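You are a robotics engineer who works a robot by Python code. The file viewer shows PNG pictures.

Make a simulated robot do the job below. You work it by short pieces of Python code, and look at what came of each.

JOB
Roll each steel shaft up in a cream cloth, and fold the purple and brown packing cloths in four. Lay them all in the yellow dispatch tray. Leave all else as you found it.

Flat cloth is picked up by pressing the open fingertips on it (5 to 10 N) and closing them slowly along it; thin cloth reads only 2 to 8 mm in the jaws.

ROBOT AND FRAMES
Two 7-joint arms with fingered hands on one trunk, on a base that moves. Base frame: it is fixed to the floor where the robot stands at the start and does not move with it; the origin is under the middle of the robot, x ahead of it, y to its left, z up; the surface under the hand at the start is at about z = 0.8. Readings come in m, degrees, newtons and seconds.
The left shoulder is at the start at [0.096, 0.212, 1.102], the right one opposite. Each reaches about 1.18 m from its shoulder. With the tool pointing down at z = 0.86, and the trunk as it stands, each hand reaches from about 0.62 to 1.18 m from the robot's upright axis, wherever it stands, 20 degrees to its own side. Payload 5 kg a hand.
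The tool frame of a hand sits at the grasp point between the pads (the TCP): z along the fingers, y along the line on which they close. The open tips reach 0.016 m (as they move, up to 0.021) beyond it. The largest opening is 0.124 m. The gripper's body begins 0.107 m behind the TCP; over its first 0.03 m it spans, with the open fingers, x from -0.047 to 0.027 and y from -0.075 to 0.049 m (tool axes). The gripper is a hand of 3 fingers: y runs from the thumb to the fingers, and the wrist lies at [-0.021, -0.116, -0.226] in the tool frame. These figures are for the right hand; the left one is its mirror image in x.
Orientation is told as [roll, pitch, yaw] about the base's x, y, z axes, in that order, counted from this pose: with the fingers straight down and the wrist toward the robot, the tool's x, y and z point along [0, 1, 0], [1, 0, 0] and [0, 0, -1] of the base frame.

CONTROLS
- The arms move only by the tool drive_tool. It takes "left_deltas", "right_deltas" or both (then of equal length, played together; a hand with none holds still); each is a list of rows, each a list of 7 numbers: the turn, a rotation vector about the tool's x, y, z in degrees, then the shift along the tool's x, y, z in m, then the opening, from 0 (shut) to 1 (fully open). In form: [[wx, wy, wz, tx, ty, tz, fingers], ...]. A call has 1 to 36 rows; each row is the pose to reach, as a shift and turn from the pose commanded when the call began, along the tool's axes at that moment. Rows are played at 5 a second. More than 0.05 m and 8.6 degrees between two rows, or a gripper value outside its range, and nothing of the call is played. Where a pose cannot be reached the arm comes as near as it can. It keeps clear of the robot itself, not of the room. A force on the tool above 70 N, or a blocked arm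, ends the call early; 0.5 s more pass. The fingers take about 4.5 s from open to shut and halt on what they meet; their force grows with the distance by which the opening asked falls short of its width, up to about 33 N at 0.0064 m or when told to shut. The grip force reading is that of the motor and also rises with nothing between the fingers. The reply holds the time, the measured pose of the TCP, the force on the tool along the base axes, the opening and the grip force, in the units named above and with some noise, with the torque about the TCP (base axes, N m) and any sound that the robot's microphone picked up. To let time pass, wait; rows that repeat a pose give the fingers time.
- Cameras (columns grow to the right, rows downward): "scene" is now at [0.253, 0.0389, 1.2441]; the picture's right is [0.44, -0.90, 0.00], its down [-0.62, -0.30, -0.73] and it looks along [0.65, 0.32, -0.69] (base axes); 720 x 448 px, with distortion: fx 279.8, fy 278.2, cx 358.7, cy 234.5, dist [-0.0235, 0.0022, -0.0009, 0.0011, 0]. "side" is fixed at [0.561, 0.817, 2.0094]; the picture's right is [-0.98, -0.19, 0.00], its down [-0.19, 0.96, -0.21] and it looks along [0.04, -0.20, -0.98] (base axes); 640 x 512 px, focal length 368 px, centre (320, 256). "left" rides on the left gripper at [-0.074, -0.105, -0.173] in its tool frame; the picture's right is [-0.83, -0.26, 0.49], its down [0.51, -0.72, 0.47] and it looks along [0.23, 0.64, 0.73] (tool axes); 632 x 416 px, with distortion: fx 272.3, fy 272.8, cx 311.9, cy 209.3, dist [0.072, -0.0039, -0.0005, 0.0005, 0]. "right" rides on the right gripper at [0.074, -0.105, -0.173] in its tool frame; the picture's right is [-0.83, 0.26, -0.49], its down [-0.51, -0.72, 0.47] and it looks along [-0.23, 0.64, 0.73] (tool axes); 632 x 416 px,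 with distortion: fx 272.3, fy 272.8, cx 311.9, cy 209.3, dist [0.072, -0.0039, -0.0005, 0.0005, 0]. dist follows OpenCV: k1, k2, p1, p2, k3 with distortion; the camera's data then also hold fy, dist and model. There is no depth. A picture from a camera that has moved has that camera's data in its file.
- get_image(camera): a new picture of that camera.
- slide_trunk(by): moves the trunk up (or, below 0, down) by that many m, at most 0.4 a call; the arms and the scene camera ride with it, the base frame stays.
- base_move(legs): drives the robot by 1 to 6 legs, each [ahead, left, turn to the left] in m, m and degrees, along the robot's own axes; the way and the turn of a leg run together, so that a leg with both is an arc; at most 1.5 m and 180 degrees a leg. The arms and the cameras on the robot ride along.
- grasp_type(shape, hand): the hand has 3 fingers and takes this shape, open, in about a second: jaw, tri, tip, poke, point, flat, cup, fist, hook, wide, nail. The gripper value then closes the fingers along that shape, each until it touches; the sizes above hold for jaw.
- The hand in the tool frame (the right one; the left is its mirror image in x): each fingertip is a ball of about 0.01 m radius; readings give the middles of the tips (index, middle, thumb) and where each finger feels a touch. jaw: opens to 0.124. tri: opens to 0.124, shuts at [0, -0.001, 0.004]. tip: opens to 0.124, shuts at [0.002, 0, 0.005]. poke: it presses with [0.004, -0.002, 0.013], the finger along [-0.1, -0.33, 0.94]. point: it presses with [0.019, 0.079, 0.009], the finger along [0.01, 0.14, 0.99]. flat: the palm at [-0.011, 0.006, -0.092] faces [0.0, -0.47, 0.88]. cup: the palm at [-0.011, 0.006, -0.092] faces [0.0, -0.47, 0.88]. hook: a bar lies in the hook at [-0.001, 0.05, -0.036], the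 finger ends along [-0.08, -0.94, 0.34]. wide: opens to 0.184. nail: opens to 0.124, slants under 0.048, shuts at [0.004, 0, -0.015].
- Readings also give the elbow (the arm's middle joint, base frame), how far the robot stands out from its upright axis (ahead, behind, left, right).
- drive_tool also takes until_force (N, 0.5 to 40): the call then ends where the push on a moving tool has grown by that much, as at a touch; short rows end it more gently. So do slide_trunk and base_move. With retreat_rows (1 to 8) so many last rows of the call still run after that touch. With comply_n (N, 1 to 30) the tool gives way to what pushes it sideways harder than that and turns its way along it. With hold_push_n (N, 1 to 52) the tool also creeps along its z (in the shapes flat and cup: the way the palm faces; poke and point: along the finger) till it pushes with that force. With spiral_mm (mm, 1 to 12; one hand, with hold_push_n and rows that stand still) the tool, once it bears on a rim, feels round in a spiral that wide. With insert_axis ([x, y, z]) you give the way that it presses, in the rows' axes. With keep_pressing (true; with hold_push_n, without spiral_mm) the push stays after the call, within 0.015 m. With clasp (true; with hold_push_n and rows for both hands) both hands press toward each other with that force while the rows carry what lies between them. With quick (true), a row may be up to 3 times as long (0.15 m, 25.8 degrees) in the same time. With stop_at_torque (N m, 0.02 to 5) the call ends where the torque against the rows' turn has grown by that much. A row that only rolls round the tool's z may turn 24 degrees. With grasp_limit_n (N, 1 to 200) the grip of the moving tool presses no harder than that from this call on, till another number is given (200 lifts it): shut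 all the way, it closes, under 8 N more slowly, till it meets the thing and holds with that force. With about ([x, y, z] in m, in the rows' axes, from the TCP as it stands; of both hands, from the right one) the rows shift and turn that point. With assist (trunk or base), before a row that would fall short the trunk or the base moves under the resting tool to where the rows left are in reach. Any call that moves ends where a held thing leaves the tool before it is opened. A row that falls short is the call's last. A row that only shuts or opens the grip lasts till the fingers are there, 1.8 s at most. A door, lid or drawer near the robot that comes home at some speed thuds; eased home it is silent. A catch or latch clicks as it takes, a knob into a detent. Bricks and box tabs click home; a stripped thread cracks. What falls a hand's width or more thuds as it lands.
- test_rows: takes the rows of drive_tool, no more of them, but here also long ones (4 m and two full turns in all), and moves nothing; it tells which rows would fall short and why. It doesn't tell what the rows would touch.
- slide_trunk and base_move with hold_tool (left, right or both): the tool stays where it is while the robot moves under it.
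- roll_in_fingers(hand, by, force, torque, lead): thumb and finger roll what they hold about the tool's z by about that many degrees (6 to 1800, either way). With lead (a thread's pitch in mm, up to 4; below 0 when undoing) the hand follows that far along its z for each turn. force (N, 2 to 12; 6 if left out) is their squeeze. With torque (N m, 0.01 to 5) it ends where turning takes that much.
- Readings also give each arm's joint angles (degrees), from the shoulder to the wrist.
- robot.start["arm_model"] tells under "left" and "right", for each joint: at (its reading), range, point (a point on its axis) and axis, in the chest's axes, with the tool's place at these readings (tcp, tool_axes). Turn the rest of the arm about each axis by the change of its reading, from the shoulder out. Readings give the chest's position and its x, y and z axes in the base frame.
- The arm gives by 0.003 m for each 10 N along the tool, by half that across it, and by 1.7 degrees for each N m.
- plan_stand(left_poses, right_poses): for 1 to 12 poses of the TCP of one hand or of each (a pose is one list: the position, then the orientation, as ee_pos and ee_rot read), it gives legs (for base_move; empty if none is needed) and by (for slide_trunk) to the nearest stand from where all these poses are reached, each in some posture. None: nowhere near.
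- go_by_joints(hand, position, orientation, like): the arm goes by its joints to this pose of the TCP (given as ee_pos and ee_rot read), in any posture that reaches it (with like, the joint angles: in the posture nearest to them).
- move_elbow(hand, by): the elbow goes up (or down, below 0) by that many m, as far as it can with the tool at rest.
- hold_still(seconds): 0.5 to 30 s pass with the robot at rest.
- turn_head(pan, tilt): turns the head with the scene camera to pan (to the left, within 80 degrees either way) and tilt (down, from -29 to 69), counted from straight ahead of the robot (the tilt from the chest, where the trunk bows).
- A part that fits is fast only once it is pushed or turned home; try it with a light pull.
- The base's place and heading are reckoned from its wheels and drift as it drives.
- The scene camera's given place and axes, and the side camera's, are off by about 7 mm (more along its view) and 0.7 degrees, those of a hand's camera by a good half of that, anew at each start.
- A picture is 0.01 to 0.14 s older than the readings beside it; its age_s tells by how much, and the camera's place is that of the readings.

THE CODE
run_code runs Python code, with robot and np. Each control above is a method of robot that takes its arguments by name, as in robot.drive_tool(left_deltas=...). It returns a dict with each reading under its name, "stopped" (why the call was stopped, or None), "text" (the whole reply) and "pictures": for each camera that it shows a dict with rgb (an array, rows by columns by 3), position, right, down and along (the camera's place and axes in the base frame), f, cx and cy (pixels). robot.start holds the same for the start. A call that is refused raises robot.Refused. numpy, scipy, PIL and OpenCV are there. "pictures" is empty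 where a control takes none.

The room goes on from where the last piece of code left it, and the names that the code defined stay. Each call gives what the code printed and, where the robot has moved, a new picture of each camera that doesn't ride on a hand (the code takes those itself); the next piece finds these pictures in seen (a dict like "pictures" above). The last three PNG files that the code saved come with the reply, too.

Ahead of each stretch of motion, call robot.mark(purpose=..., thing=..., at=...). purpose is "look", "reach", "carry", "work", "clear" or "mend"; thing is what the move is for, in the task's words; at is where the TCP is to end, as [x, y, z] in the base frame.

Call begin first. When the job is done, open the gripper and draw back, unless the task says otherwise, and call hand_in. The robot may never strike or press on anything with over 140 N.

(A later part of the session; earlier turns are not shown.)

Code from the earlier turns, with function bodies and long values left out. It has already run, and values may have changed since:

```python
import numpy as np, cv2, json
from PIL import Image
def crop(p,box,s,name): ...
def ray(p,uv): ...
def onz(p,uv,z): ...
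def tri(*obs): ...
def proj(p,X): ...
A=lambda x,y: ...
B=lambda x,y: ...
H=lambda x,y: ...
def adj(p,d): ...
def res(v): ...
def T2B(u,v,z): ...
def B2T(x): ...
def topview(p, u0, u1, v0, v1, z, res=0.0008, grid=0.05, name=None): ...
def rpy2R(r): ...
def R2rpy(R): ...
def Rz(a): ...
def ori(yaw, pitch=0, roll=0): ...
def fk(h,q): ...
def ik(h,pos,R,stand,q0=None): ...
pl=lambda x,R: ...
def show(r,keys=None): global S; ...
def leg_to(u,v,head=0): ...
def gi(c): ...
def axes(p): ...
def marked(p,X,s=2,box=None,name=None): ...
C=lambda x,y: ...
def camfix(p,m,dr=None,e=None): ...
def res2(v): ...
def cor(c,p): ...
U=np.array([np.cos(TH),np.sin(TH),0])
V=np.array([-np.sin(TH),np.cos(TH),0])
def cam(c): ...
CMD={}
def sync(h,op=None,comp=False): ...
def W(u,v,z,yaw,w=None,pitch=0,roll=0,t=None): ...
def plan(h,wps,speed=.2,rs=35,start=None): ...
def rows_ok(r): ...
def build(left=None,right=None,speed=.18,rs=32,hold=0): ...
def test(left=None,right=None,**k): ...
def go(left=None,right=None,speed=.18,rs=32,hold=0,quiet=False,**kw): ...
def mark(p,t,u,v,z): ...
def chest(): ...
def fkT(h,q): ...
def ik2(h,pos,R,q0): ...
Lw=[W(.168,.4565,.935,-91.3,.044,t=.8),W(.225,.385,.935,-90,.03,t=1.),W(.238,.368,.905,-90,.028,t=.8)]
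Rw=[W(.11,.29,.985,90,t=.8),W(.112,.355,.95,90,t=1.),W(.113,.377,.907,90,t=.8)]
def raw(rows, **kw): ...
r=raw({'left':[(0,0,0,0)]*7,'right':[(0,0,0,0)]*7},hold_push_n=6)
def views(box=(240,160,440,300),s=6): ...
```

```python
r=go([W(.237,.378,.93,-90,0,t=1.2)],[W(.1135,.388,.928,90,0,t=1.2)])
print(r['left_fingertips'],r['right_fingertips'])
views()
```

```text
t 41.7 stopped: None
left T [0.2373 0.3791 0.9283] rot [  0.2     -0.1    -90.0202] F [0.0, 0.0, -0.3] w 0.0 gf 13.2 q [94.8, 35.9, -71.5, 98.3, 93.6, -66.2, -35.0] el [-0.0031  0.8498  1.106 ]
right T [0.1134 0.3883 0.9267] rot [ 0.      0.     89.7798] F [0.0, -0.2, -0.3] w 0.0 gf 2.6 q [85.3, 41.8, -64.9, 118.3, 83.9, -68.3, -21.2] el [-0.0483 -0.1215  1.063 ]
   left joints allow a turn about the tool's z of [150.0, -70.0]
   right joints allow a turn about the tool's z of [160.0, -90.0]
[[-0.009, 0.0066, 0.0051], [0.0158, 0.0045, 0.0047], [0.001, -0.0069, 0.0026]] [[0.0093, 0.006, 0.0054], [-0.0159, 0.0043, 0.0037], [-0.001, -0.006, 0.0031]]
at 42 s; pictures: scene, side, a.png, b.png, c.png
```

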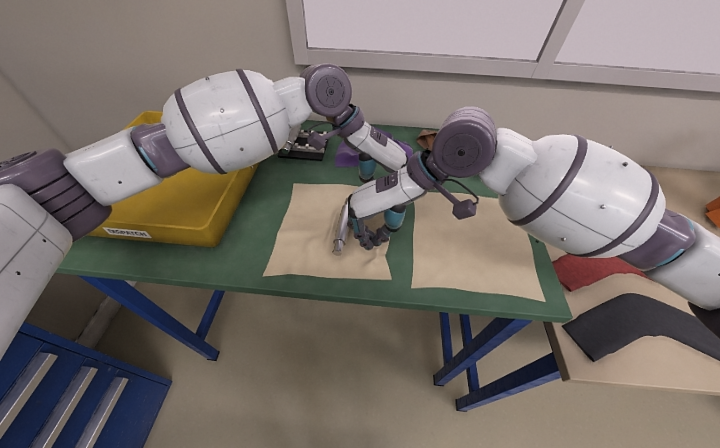

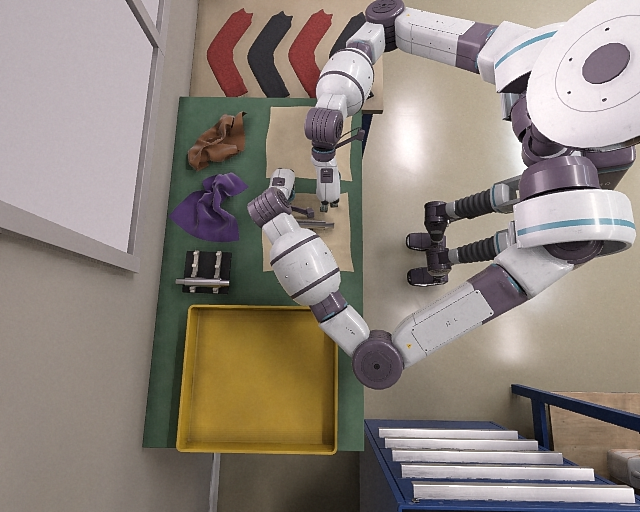

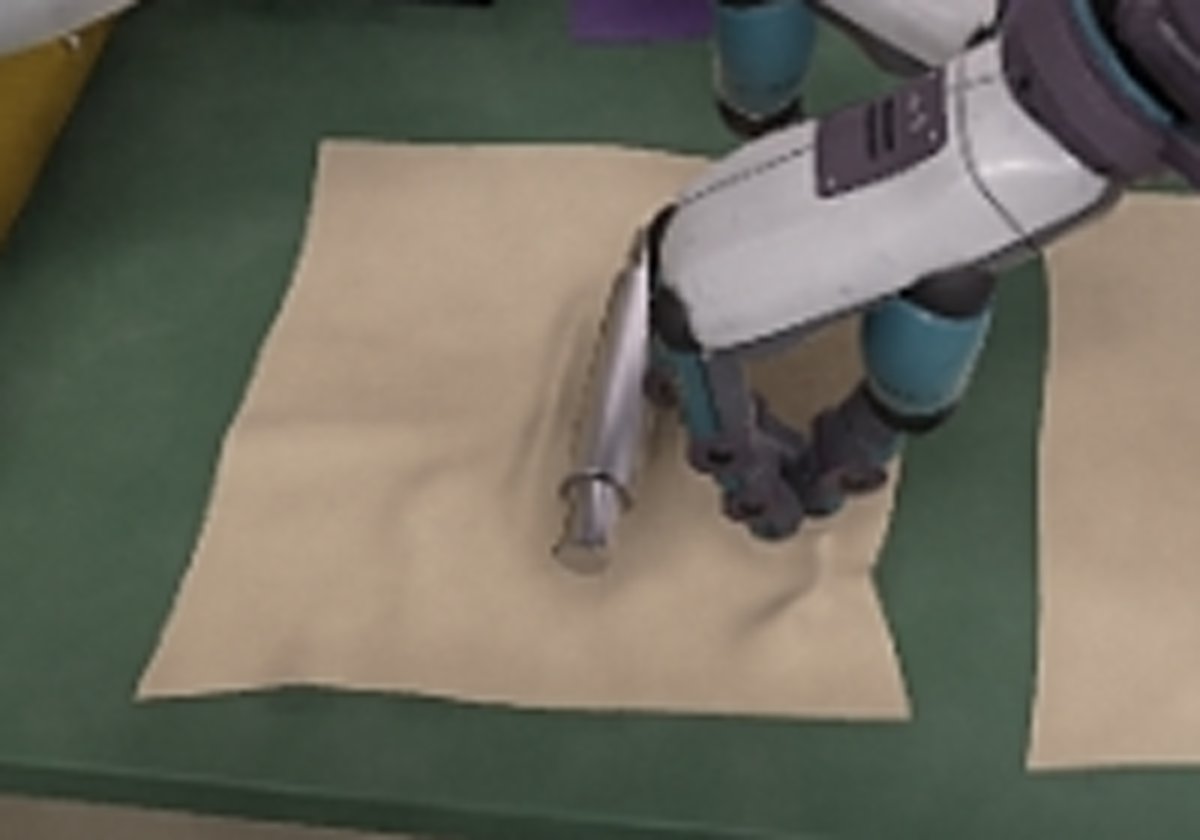

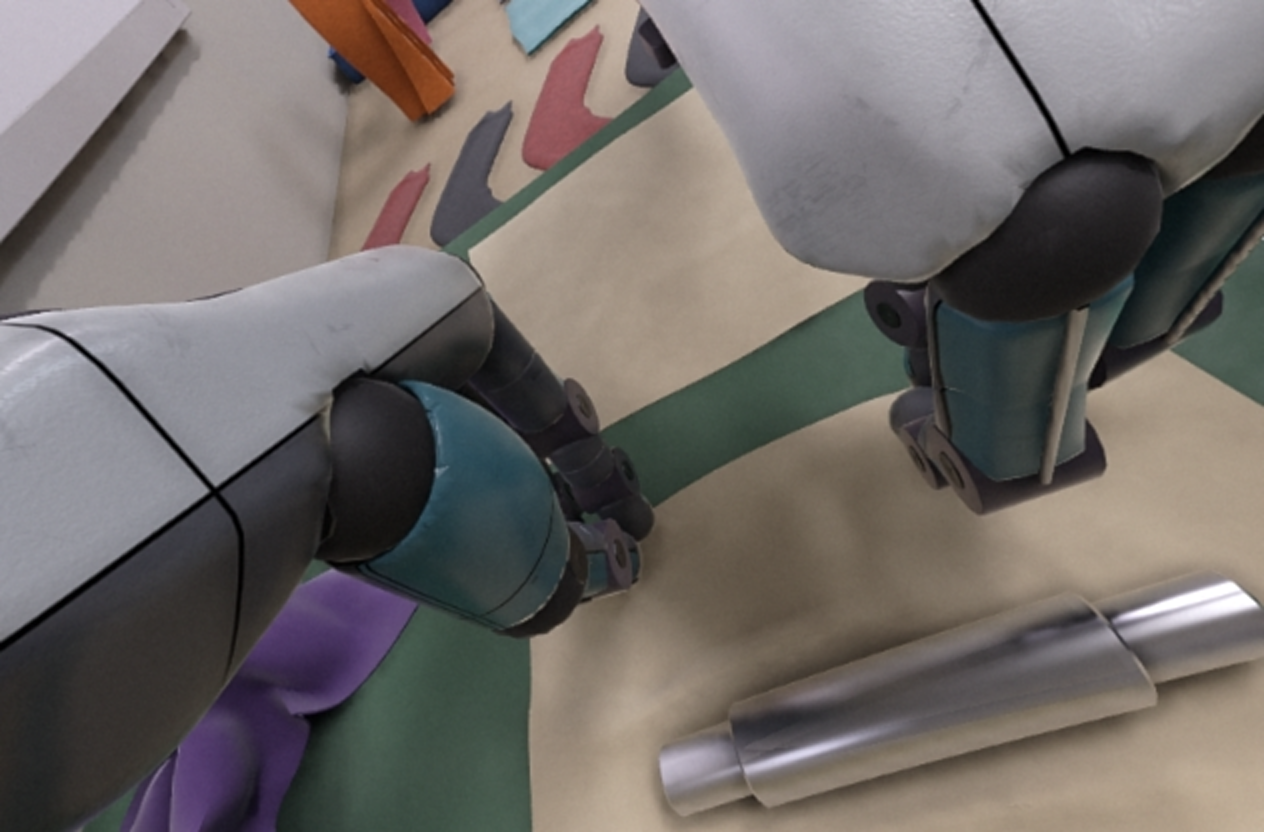

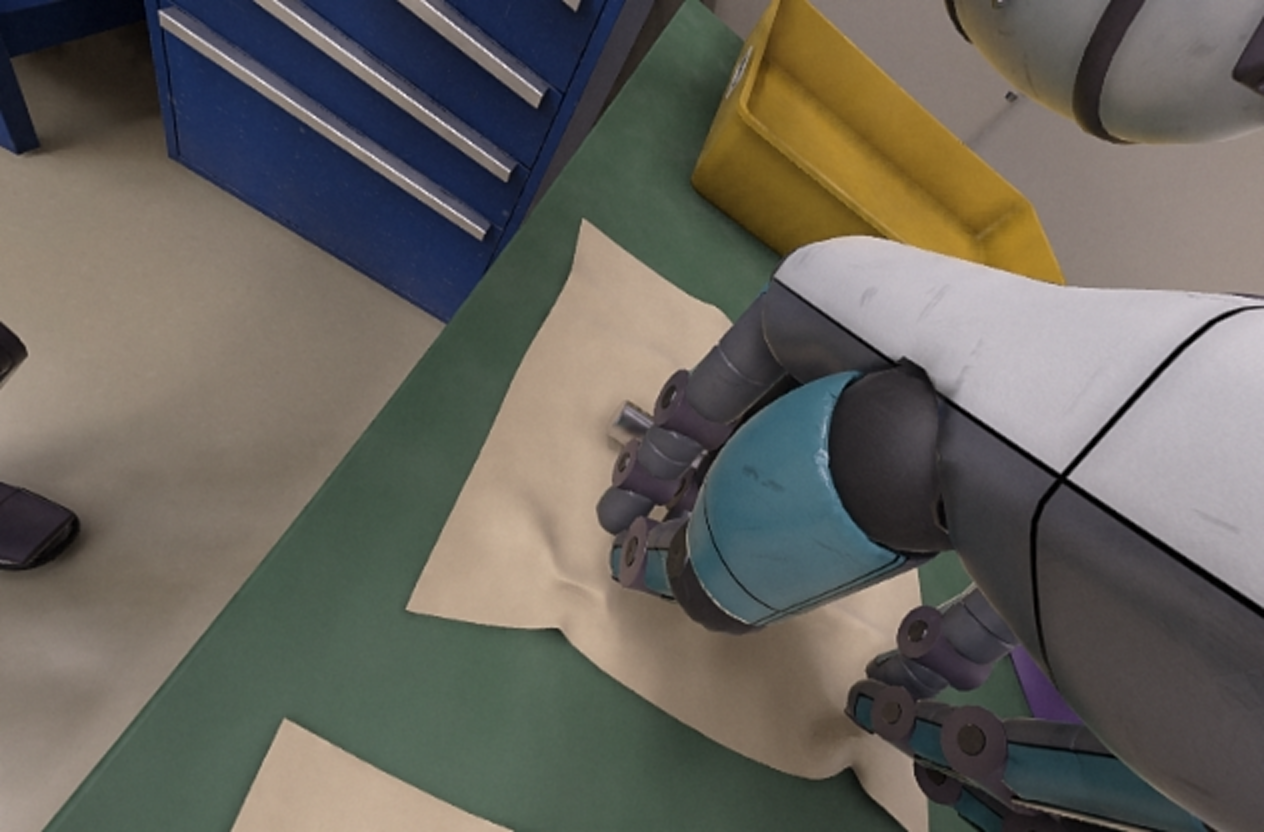

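```python
def tops(cs,u0,u1,v0,v1,z,res=.0006,grid=.02,name='a.png'):
    ims=[topview(cam(c),u0,u1,v0,v1,z,res,grid) for c in cs];Image.fromarray(np.hstack(ims)).save(name)
tops(['scene','left','right'],.01,.34,.31,.63,.882)
tops(['scene','left','side'],.06,.28,.40,.52,.894,.0003,name='b.png')
```

```text
at 42 s; pictures: a.png, b.png
```

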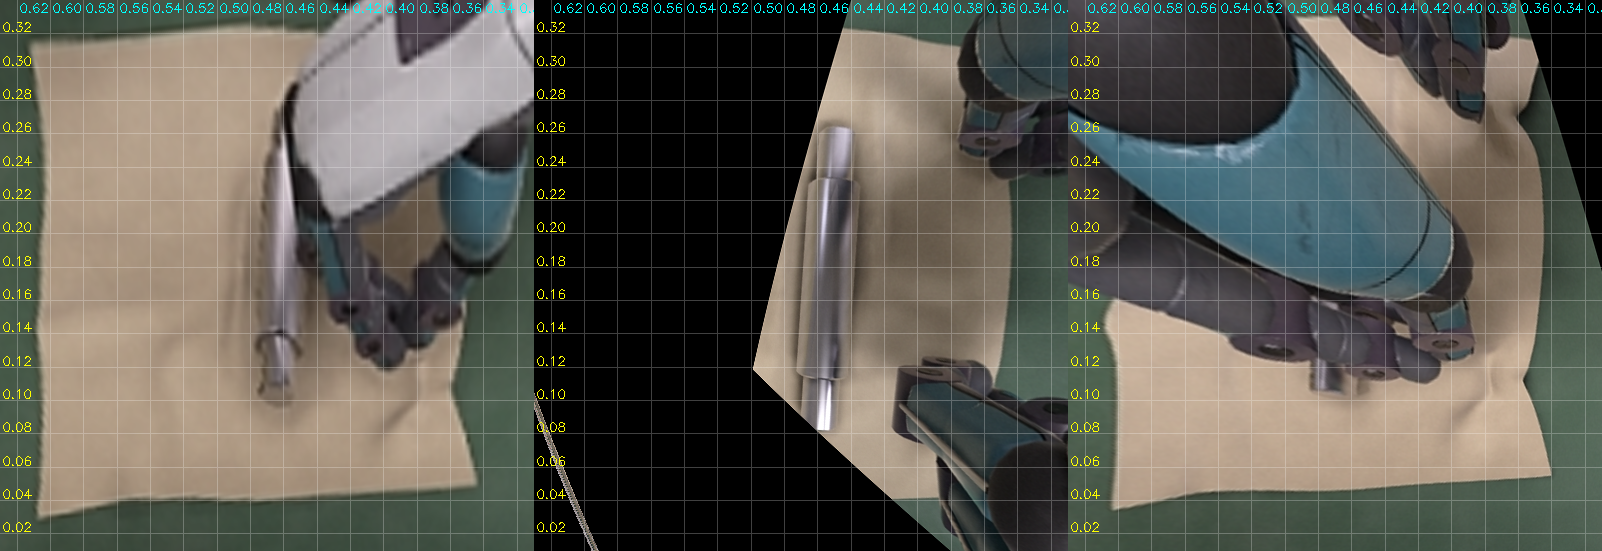

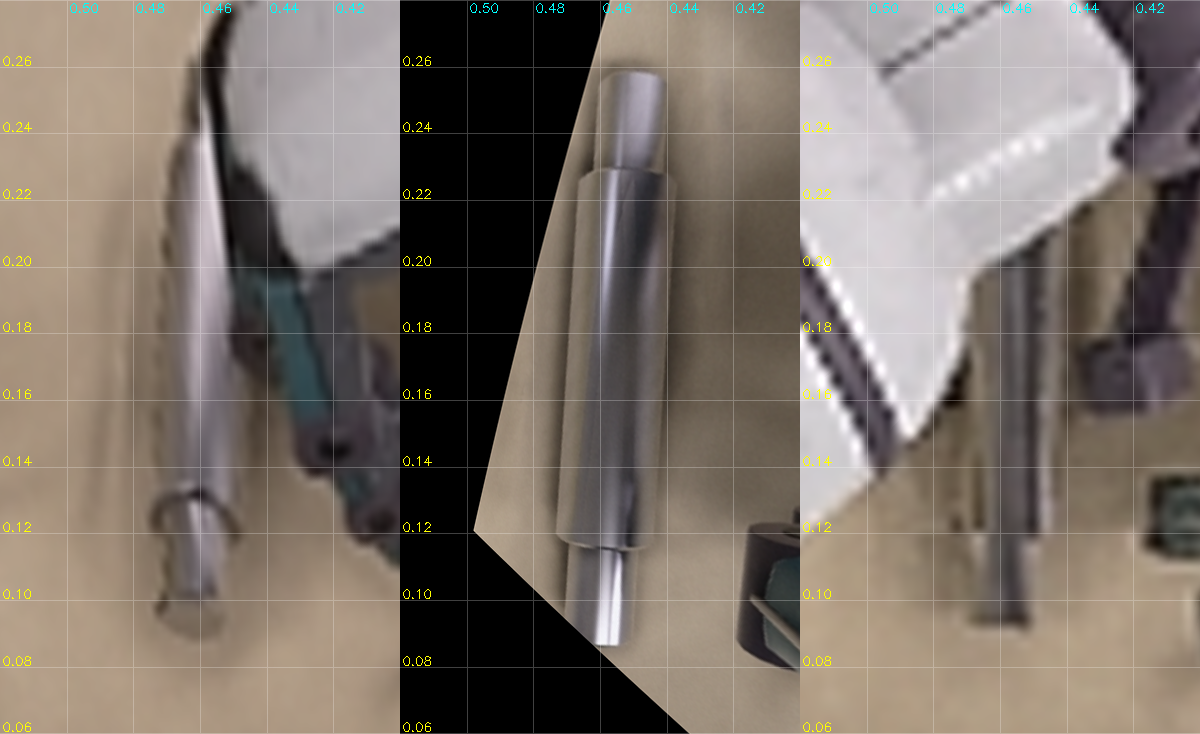

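```python
mark('mend','cream cloth',.238,.407,.897)
Lw=[W(.238,.379,.922,-90,.06,t=1.2),W(.238,.382,.906,-90,.06,t=1.2),W(.238,.406,.905,-90,.06,t=1.6)]
Rw=[W(.11,.386,.921,90,.06,t=1.2),W(.11,.387,.904,90,.06,t=1.2),W(.11,.409,.903,90,.06,t=1.6)]
r=go(Lw,Rw)
r=raw({'left':[(0,0,0,.06)]*9,'right':[(0,0,0,.06)]*9},hold_push_n=8)
print(r['left_fingertips'],r['right_fingertips'])
views()
```

```text
t 46.5 stopped: None
left T [0.2385 0.4061 0.9032] rot [  0.2     -0.1    -90.0202] F [0.0, -0.7, -0.2] w 0.0589 gf 0.1 q [93.0, 38.3, -71.8, 98.0, 94.2, -65.1, -38.5] el [-0.0182  0.8666  1.0981]
right T [0.1097 0.4099 0.9023] rot [-0.1    -0.3    89.7798] F [-0.2, -1.0, 1.9] w 0.0601 gf 0.1 q [83.6, 39.5, -66.2, 117.5, 80.6, -67.1, -20.4] el [-0.0447 -0.1059  1.046 ]
   left_touch [None, None, [0.002, -0.0512, 0.0046]]
   right_touch [None, [-0.0171, 0.0616, 0.0002], None]
   left joints allow a turn about the tool's z of [150.0, -70.0]
   right joints allow a turn about the tool's z of [100.0, -90.0]
t 48.6 stopped: None
left T [0.2377 0.4059 0.8975] rot [  0.3      0.     -89.9202] F [-1.0, -1.0, 8.7] w 0.0594 gf 0.1 q [92.5, 38.2, -71.9, 97.8, 93.7, -64.8, -38.6] el [-0.0185  0.8658  1.095 ]
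right T [0.1093 0.4098 0.8955] rot [-0.2     0.1    89.7798] F [0.0, -0.4, 7.4] w 0.0599 gf 0.1 q [83.2, 39.3, -66.6, 117.1, 79.9, -67.0, -20.6] el [-0.0456 -0.1047  1.0432]
   left_mean force [-0.11, -0.63, 6.03]
   left_touch [None, None, [-0.0051, -0.0473, 0.0162]]
   right_mean force [-0.1, -0.88, 3.71]
   right_touch [None, [-0.0173, 0.0652, -0.0027], [0.0056, -0.0463, 0.0162]]
   left joints allow a turn about the tool's z of [150.0, -70.0]
   right joints allow a turn about the tool's z of [100.0, -90.0]
[[-0.008, 0.04, 0.005], [0.016, 0.039, 0.0046], [0.0002, -0.0418, 0.0036]] [[0.0093, 0.0405, 0.0048], [-0.0156, 0.0388, 0.0047], [-0.0005, -0.041, 0.0038]]
at 49 s; pictures: scene, side, a.png, b.png, c.png
```

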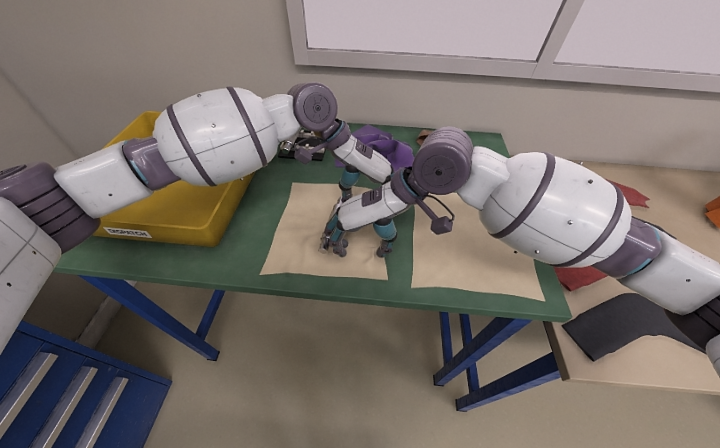

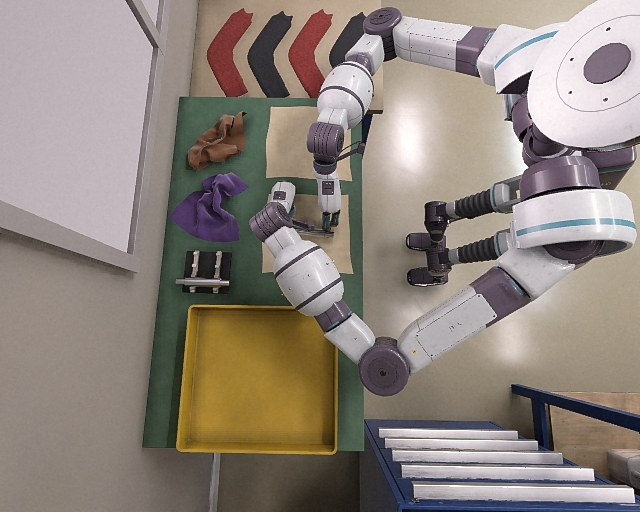

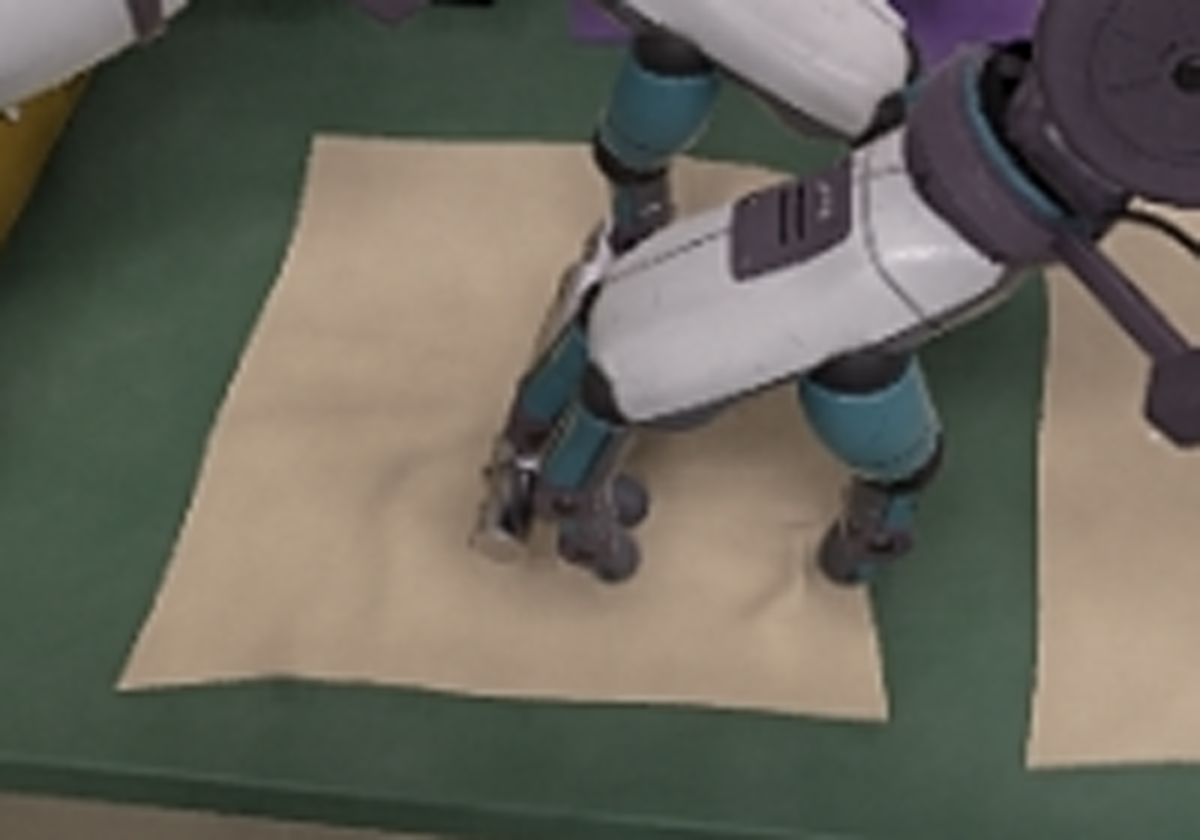

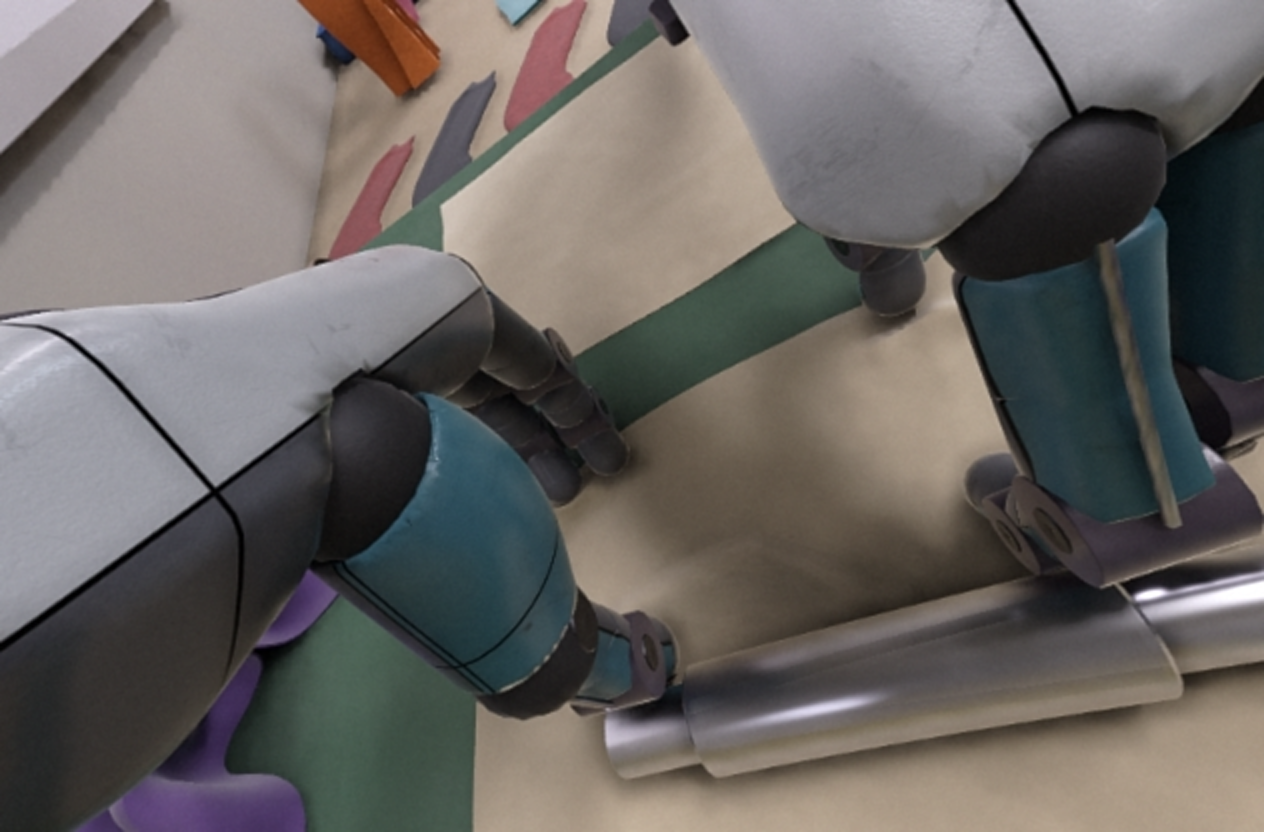

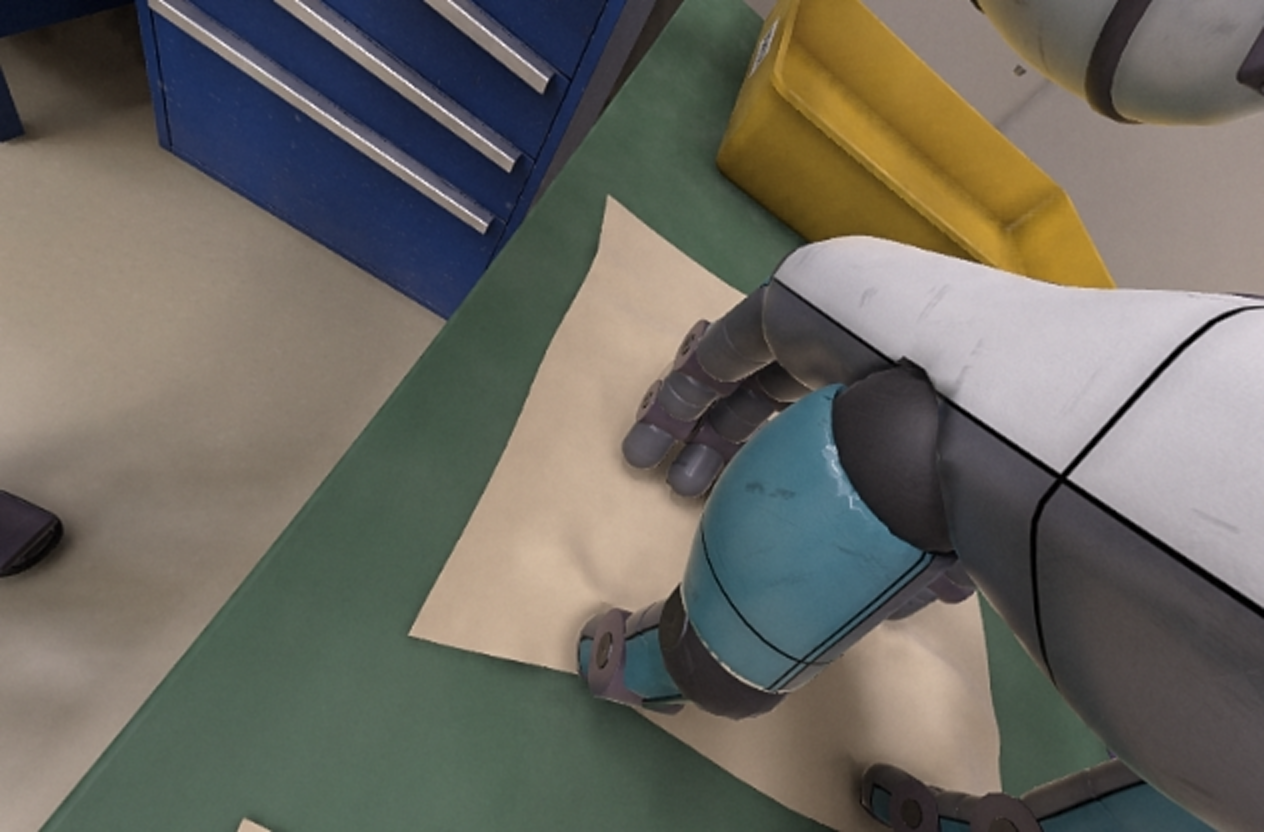

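```python
ws=list(np.arange(.056,.0119,-.004))+[0]*6
rows=[(0,min(.026,(.06-max(w,.012-.004*(i-11)))/2*.9),0,w) for i,w in enumerate(ws)]
print(np.array(rows)[:,[1,3]].T)
r=raw({'left':rows,'right':rows},hold_push_n=8)
print(r['left_fingertips'],r['right_fingertips'])
views()
```

```text
[[0.0018 0.0036 0.0054 0.0072 0.009  0.0108 0.0126 0.0144 0.0162 0.018  0.0198 0.0216 0.0234 0.0252 0.026  0.026  0.026  0.026 ]
 [0.056  0.052  0.048  0.044  0.04   0.036  0.032  0.028  0.024  0.02   0.016  0.012  0.     0.     0.     0.     0.     0.    ]]
t 52.8 stopped: None
left T [0.2368 0.4327 0.8965] rot [  0.1     -0.4    -90.0202] F [-4.0, -0.3, 10.8] w 0.0045 gf 33.4 q [91.5, 40.6, -70.6, 98.1, 95.3, -65.4, -41.1] el [-0.0329  0.8824  1.094 ]
right T [0.1095 0.4364 0.8948] rot [-0.1    -0.3    89.7798] F [2.1, 1.5, 8.1] w 0.0029 gf 32.8 q [83.4, 36.3, -67.1, 116.0, 78.3, -67.0, -18.8] el [-0.0334 -0.0836  1.0369]
   left_mean force [-0.43, -1.04, 9.14]
   left_touch [[-0.0101, 0.0133, 0.0154], None, None]
   right_mean force [0.69, -0.4, 8.73]
   left joints allow a turn about the tool's z of [150.0, -70.0]
   right joints allow a turn about the tool's z of [100.0, -90.0]
[[-0.0047, 0.0127, 0.0039], [0.0151, 0.0064, 0.0025], [0.0008, -0.0034, 0.0006]] [[0.0121, 0.0086, 0.0033], [-0.0165, 0.0057, 0.0014], [0.0025, -0.004, 0.0006]]
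at 54 s; pictures: scene, side, a.png, b.png, c.png
```

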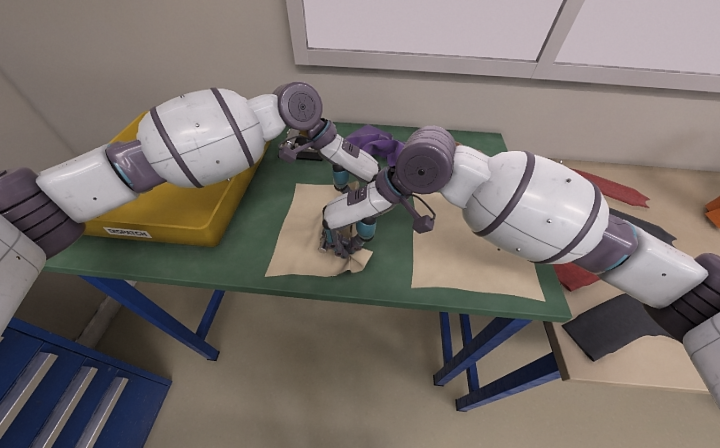

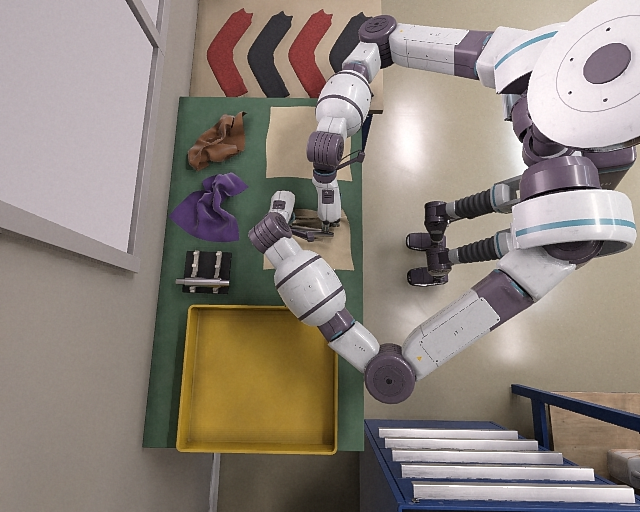

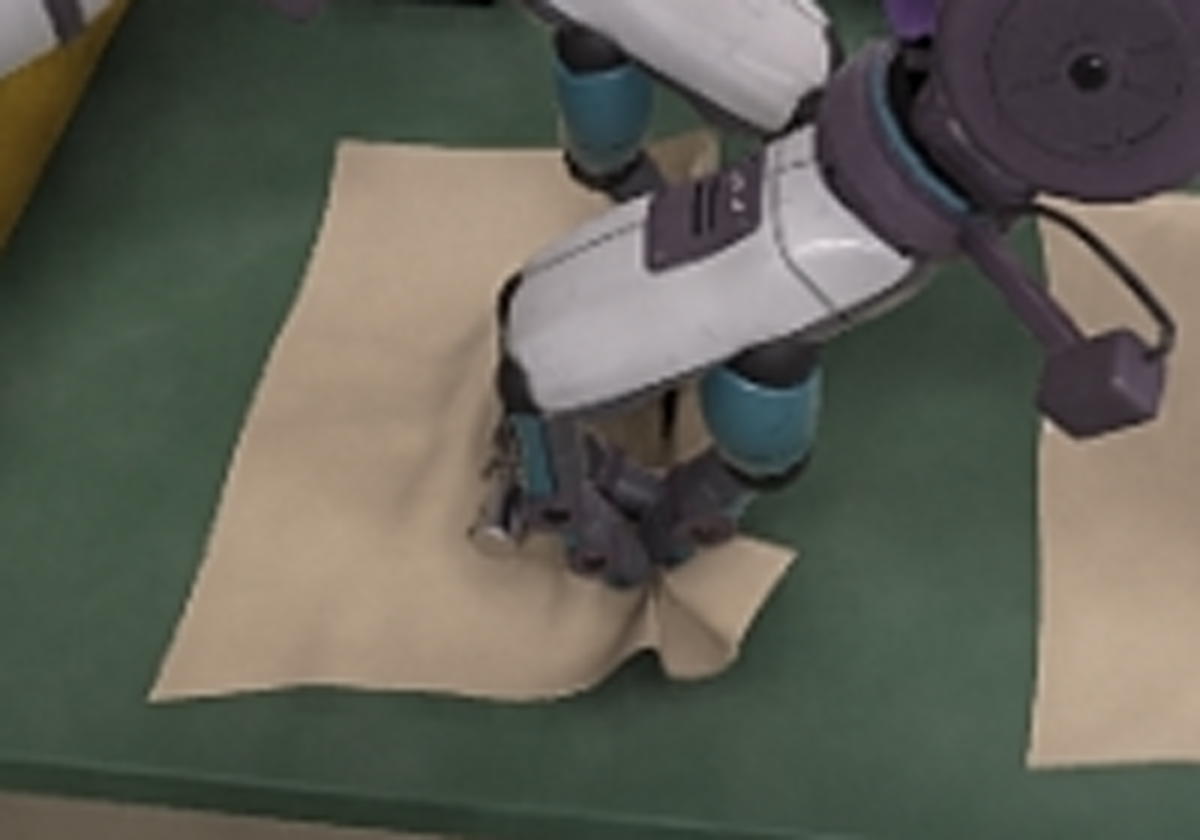

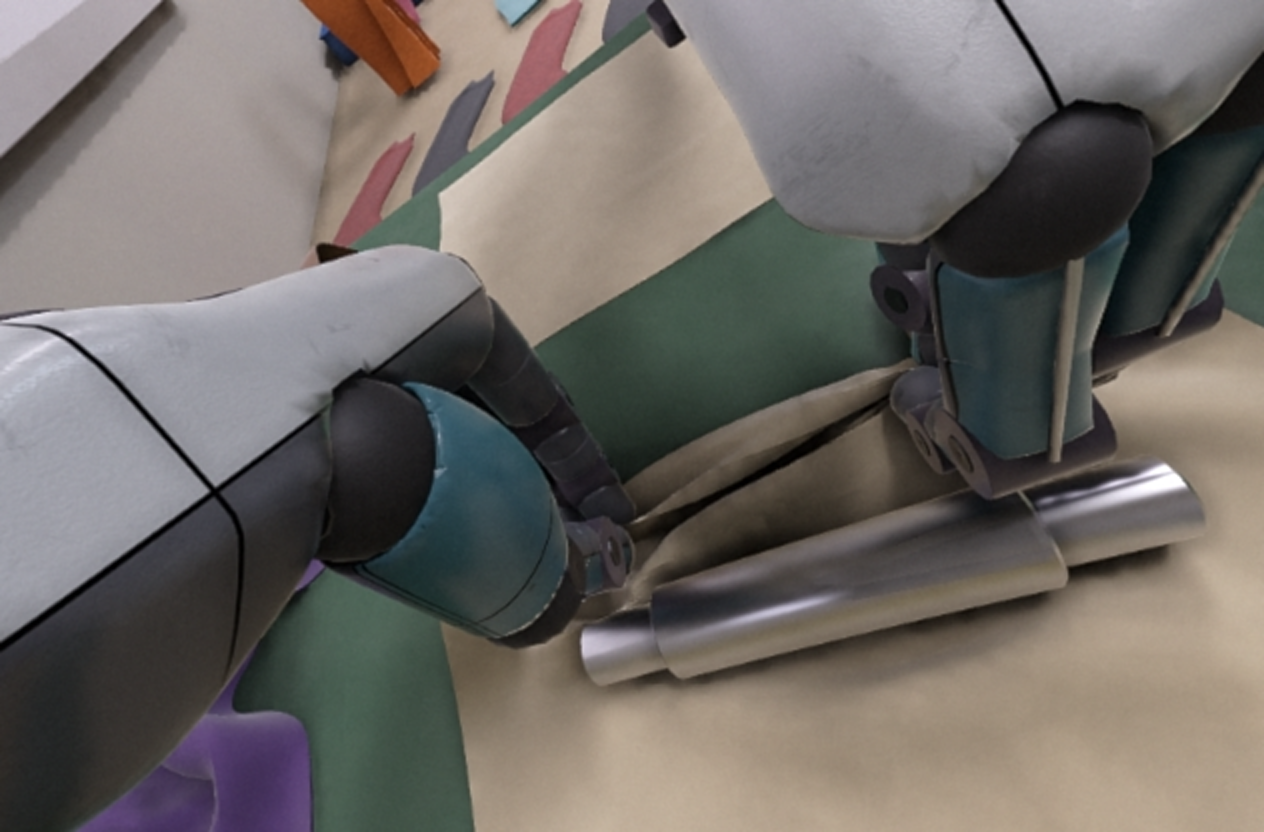

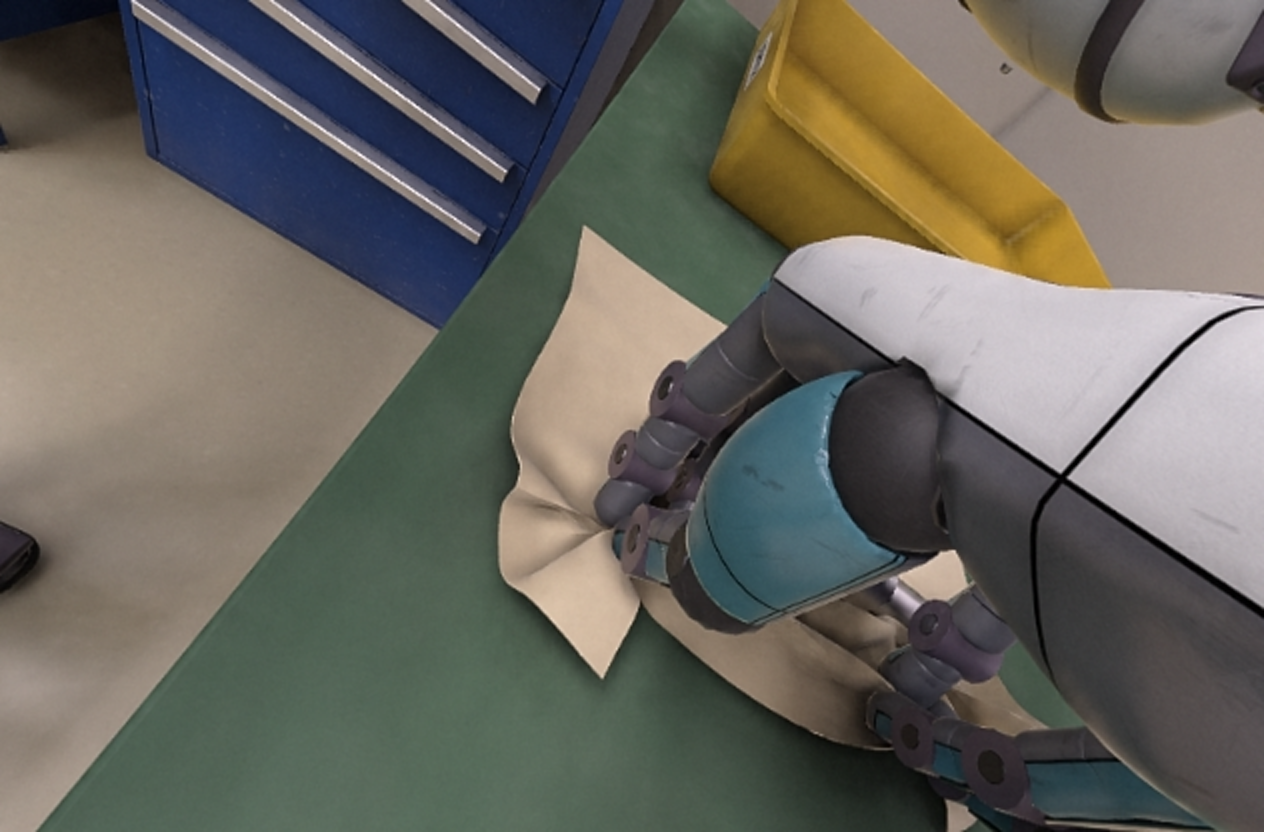

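```python
mark('work','cream cloth',.235,.512,.935)
Lw=[W(.235,.439,.918,-90,0,t=1.),W(.234,.46,.938,-90,0,t=1.),W(.234,.488,.941,-90,0,t=.8),W(.234,.512,.936,-90,0,t=.8)]
Rw=[W(.111,.442,.917,90,0,t=1.),W(.112,.464,.937,90,0,t=1.),W(.112,.492,.94,90,0,t=.8),W(.112,.517,.935,90,0,t=.8)]
test(Lw,Rw)
r=go(Lw,Rw)
views()
```

```text
18 rows: every row is in reach
left fingertips at the last pose, as now bent (base frame): [[0.712, 0.537, 0.931], [0.731, 0.546, 0.933], [0.715, 0.554, 0.935]]
right fingertips at the last pose, as now bent (base frame): [[0.579, 0.539, 0.929], [0.606, 0.541, 0.932], [0.592, 0.529, 0.933]]
t 58.3 stopped: None
left T [0.2356 0.5121 0.9347] rot [  0.2     -0.1    -90.0202] F [0.2, -0.2, -0.3] w 0.0031 gf 32.5 q [92.2, 47.8, -67.1, 99.9, 100.4, -69.7, -45.7] el [-0.0659  0.929   1.1169]
right T [0.1127 0.5165 0.9341] rot [-0.1     0.     89.7798] F [2.8, 1.8, 2.3] w 0.0 gf 33.3 q [87.6, 26.5, -67.7, 112.7, 75.9, -70.5, -11.8] el [ 0.0141 -0.0106  1.0439]
   left joints allow a turn about the tool's z of [140.0, -70.0]
   right joints allow a turn about the tool's z of [150.0, -90.0]
at 59 s; pictures: scene, side, a.png, b.png, c.png
```

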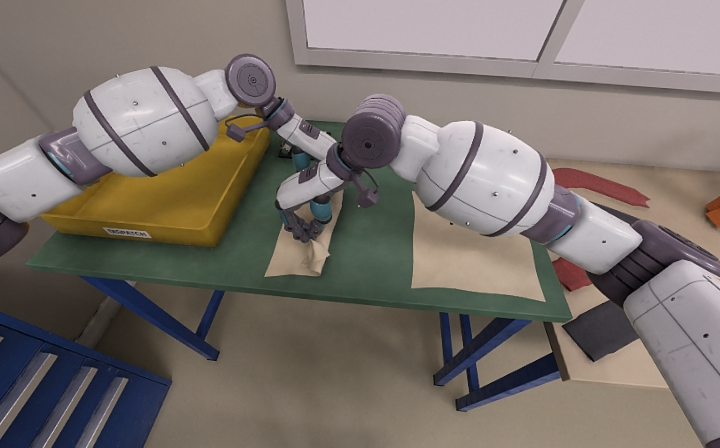

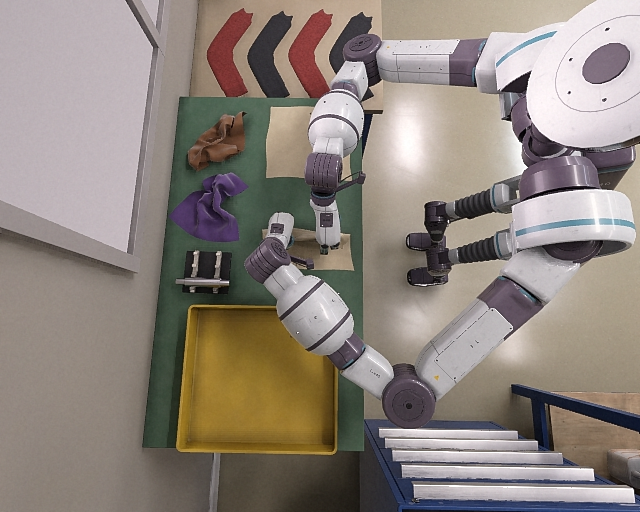

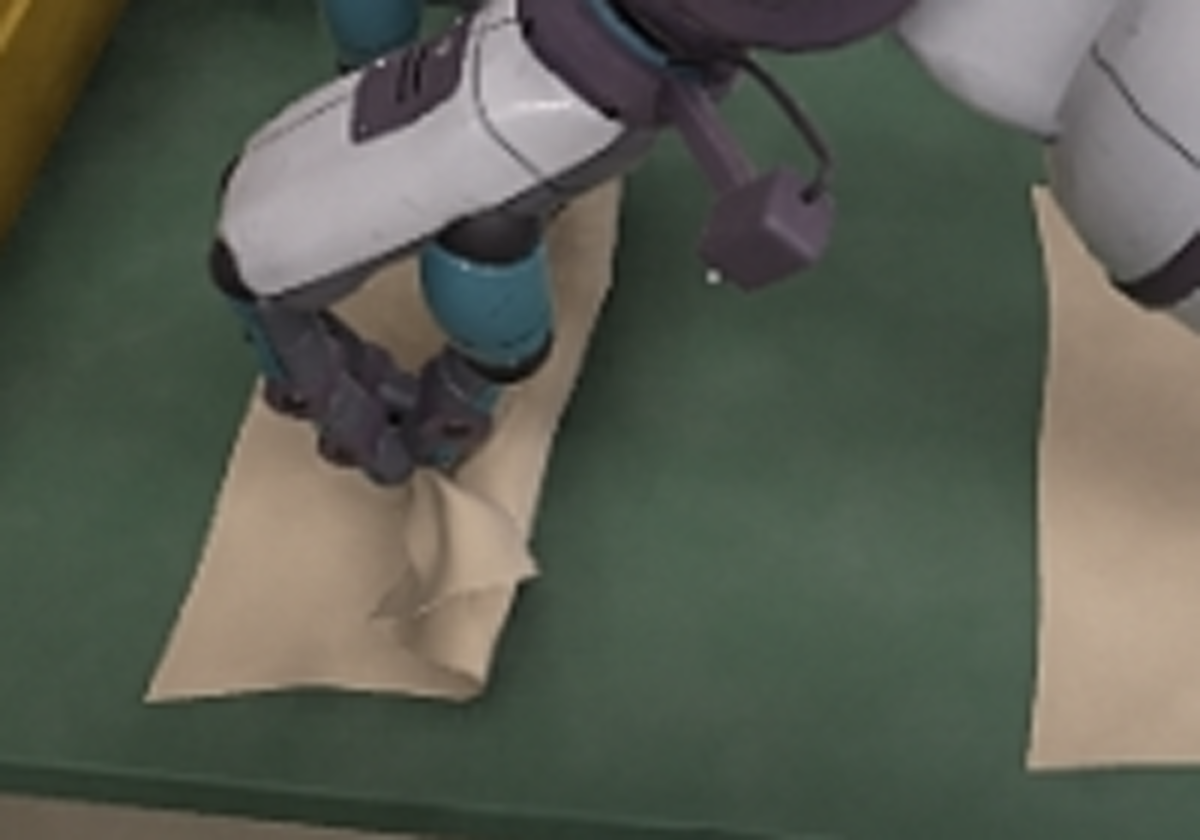

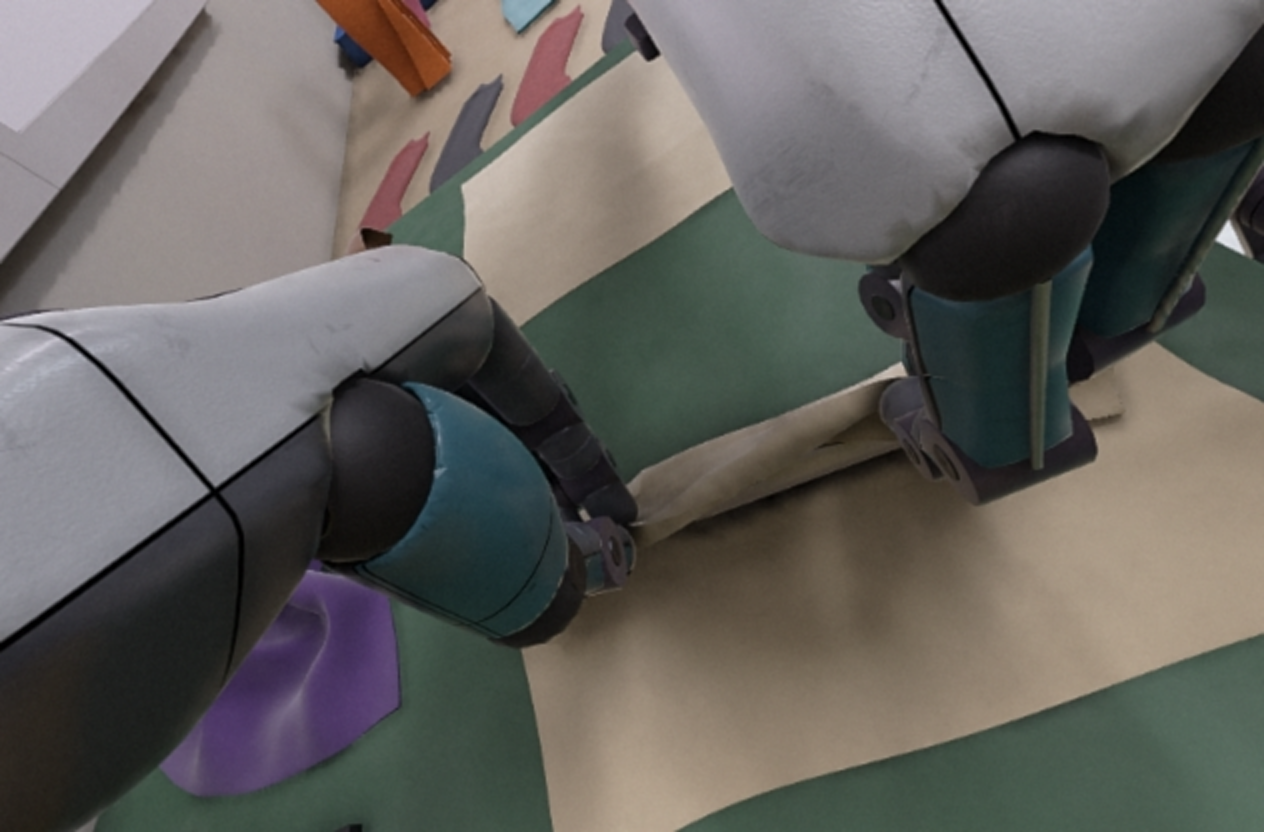

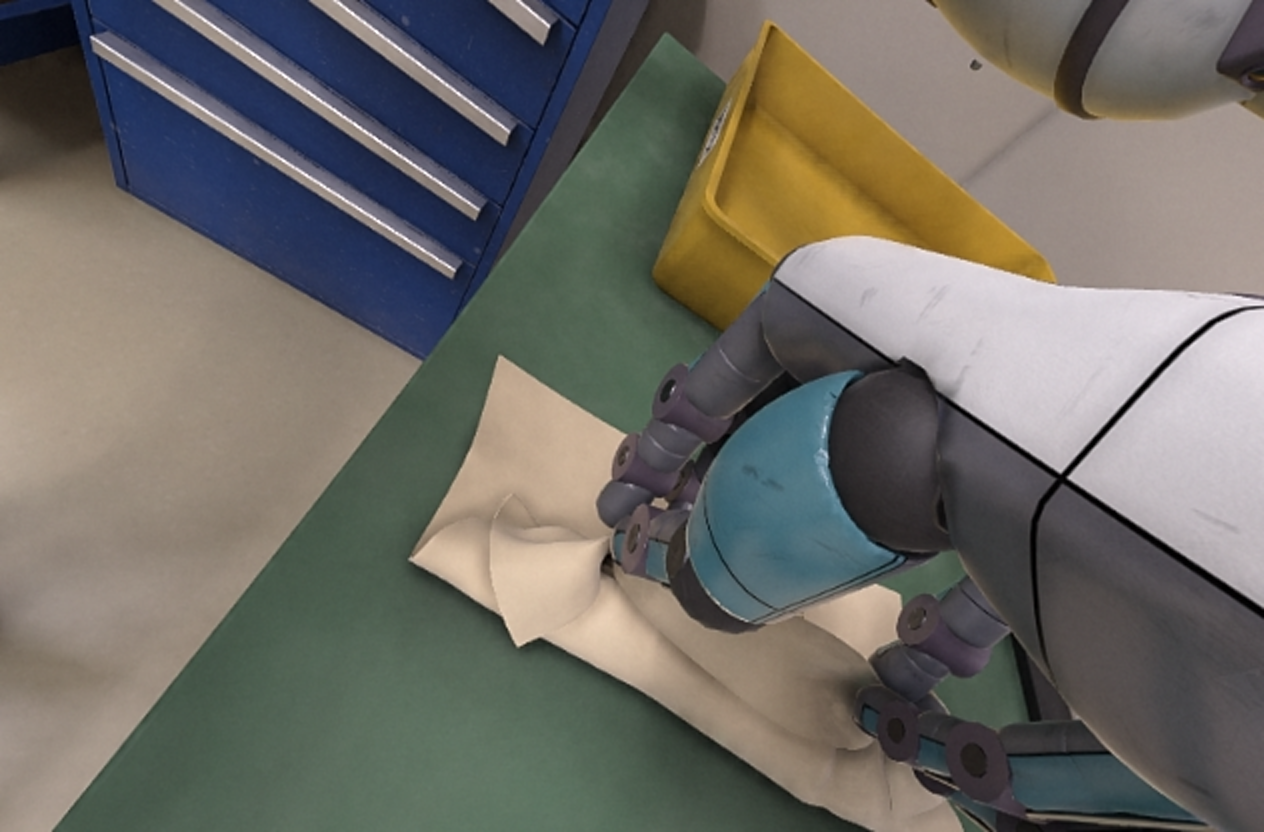

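```python
tops(['scene','left','right','side'],.01,.34,.42,.64,.897,.0006)
r=robot.get_image(camera='right');print(r.keys())
```

```text
dict_keys(['stopped', 'text', 'taken', 'pictures'])
at 64 s; pictures: a.png
```

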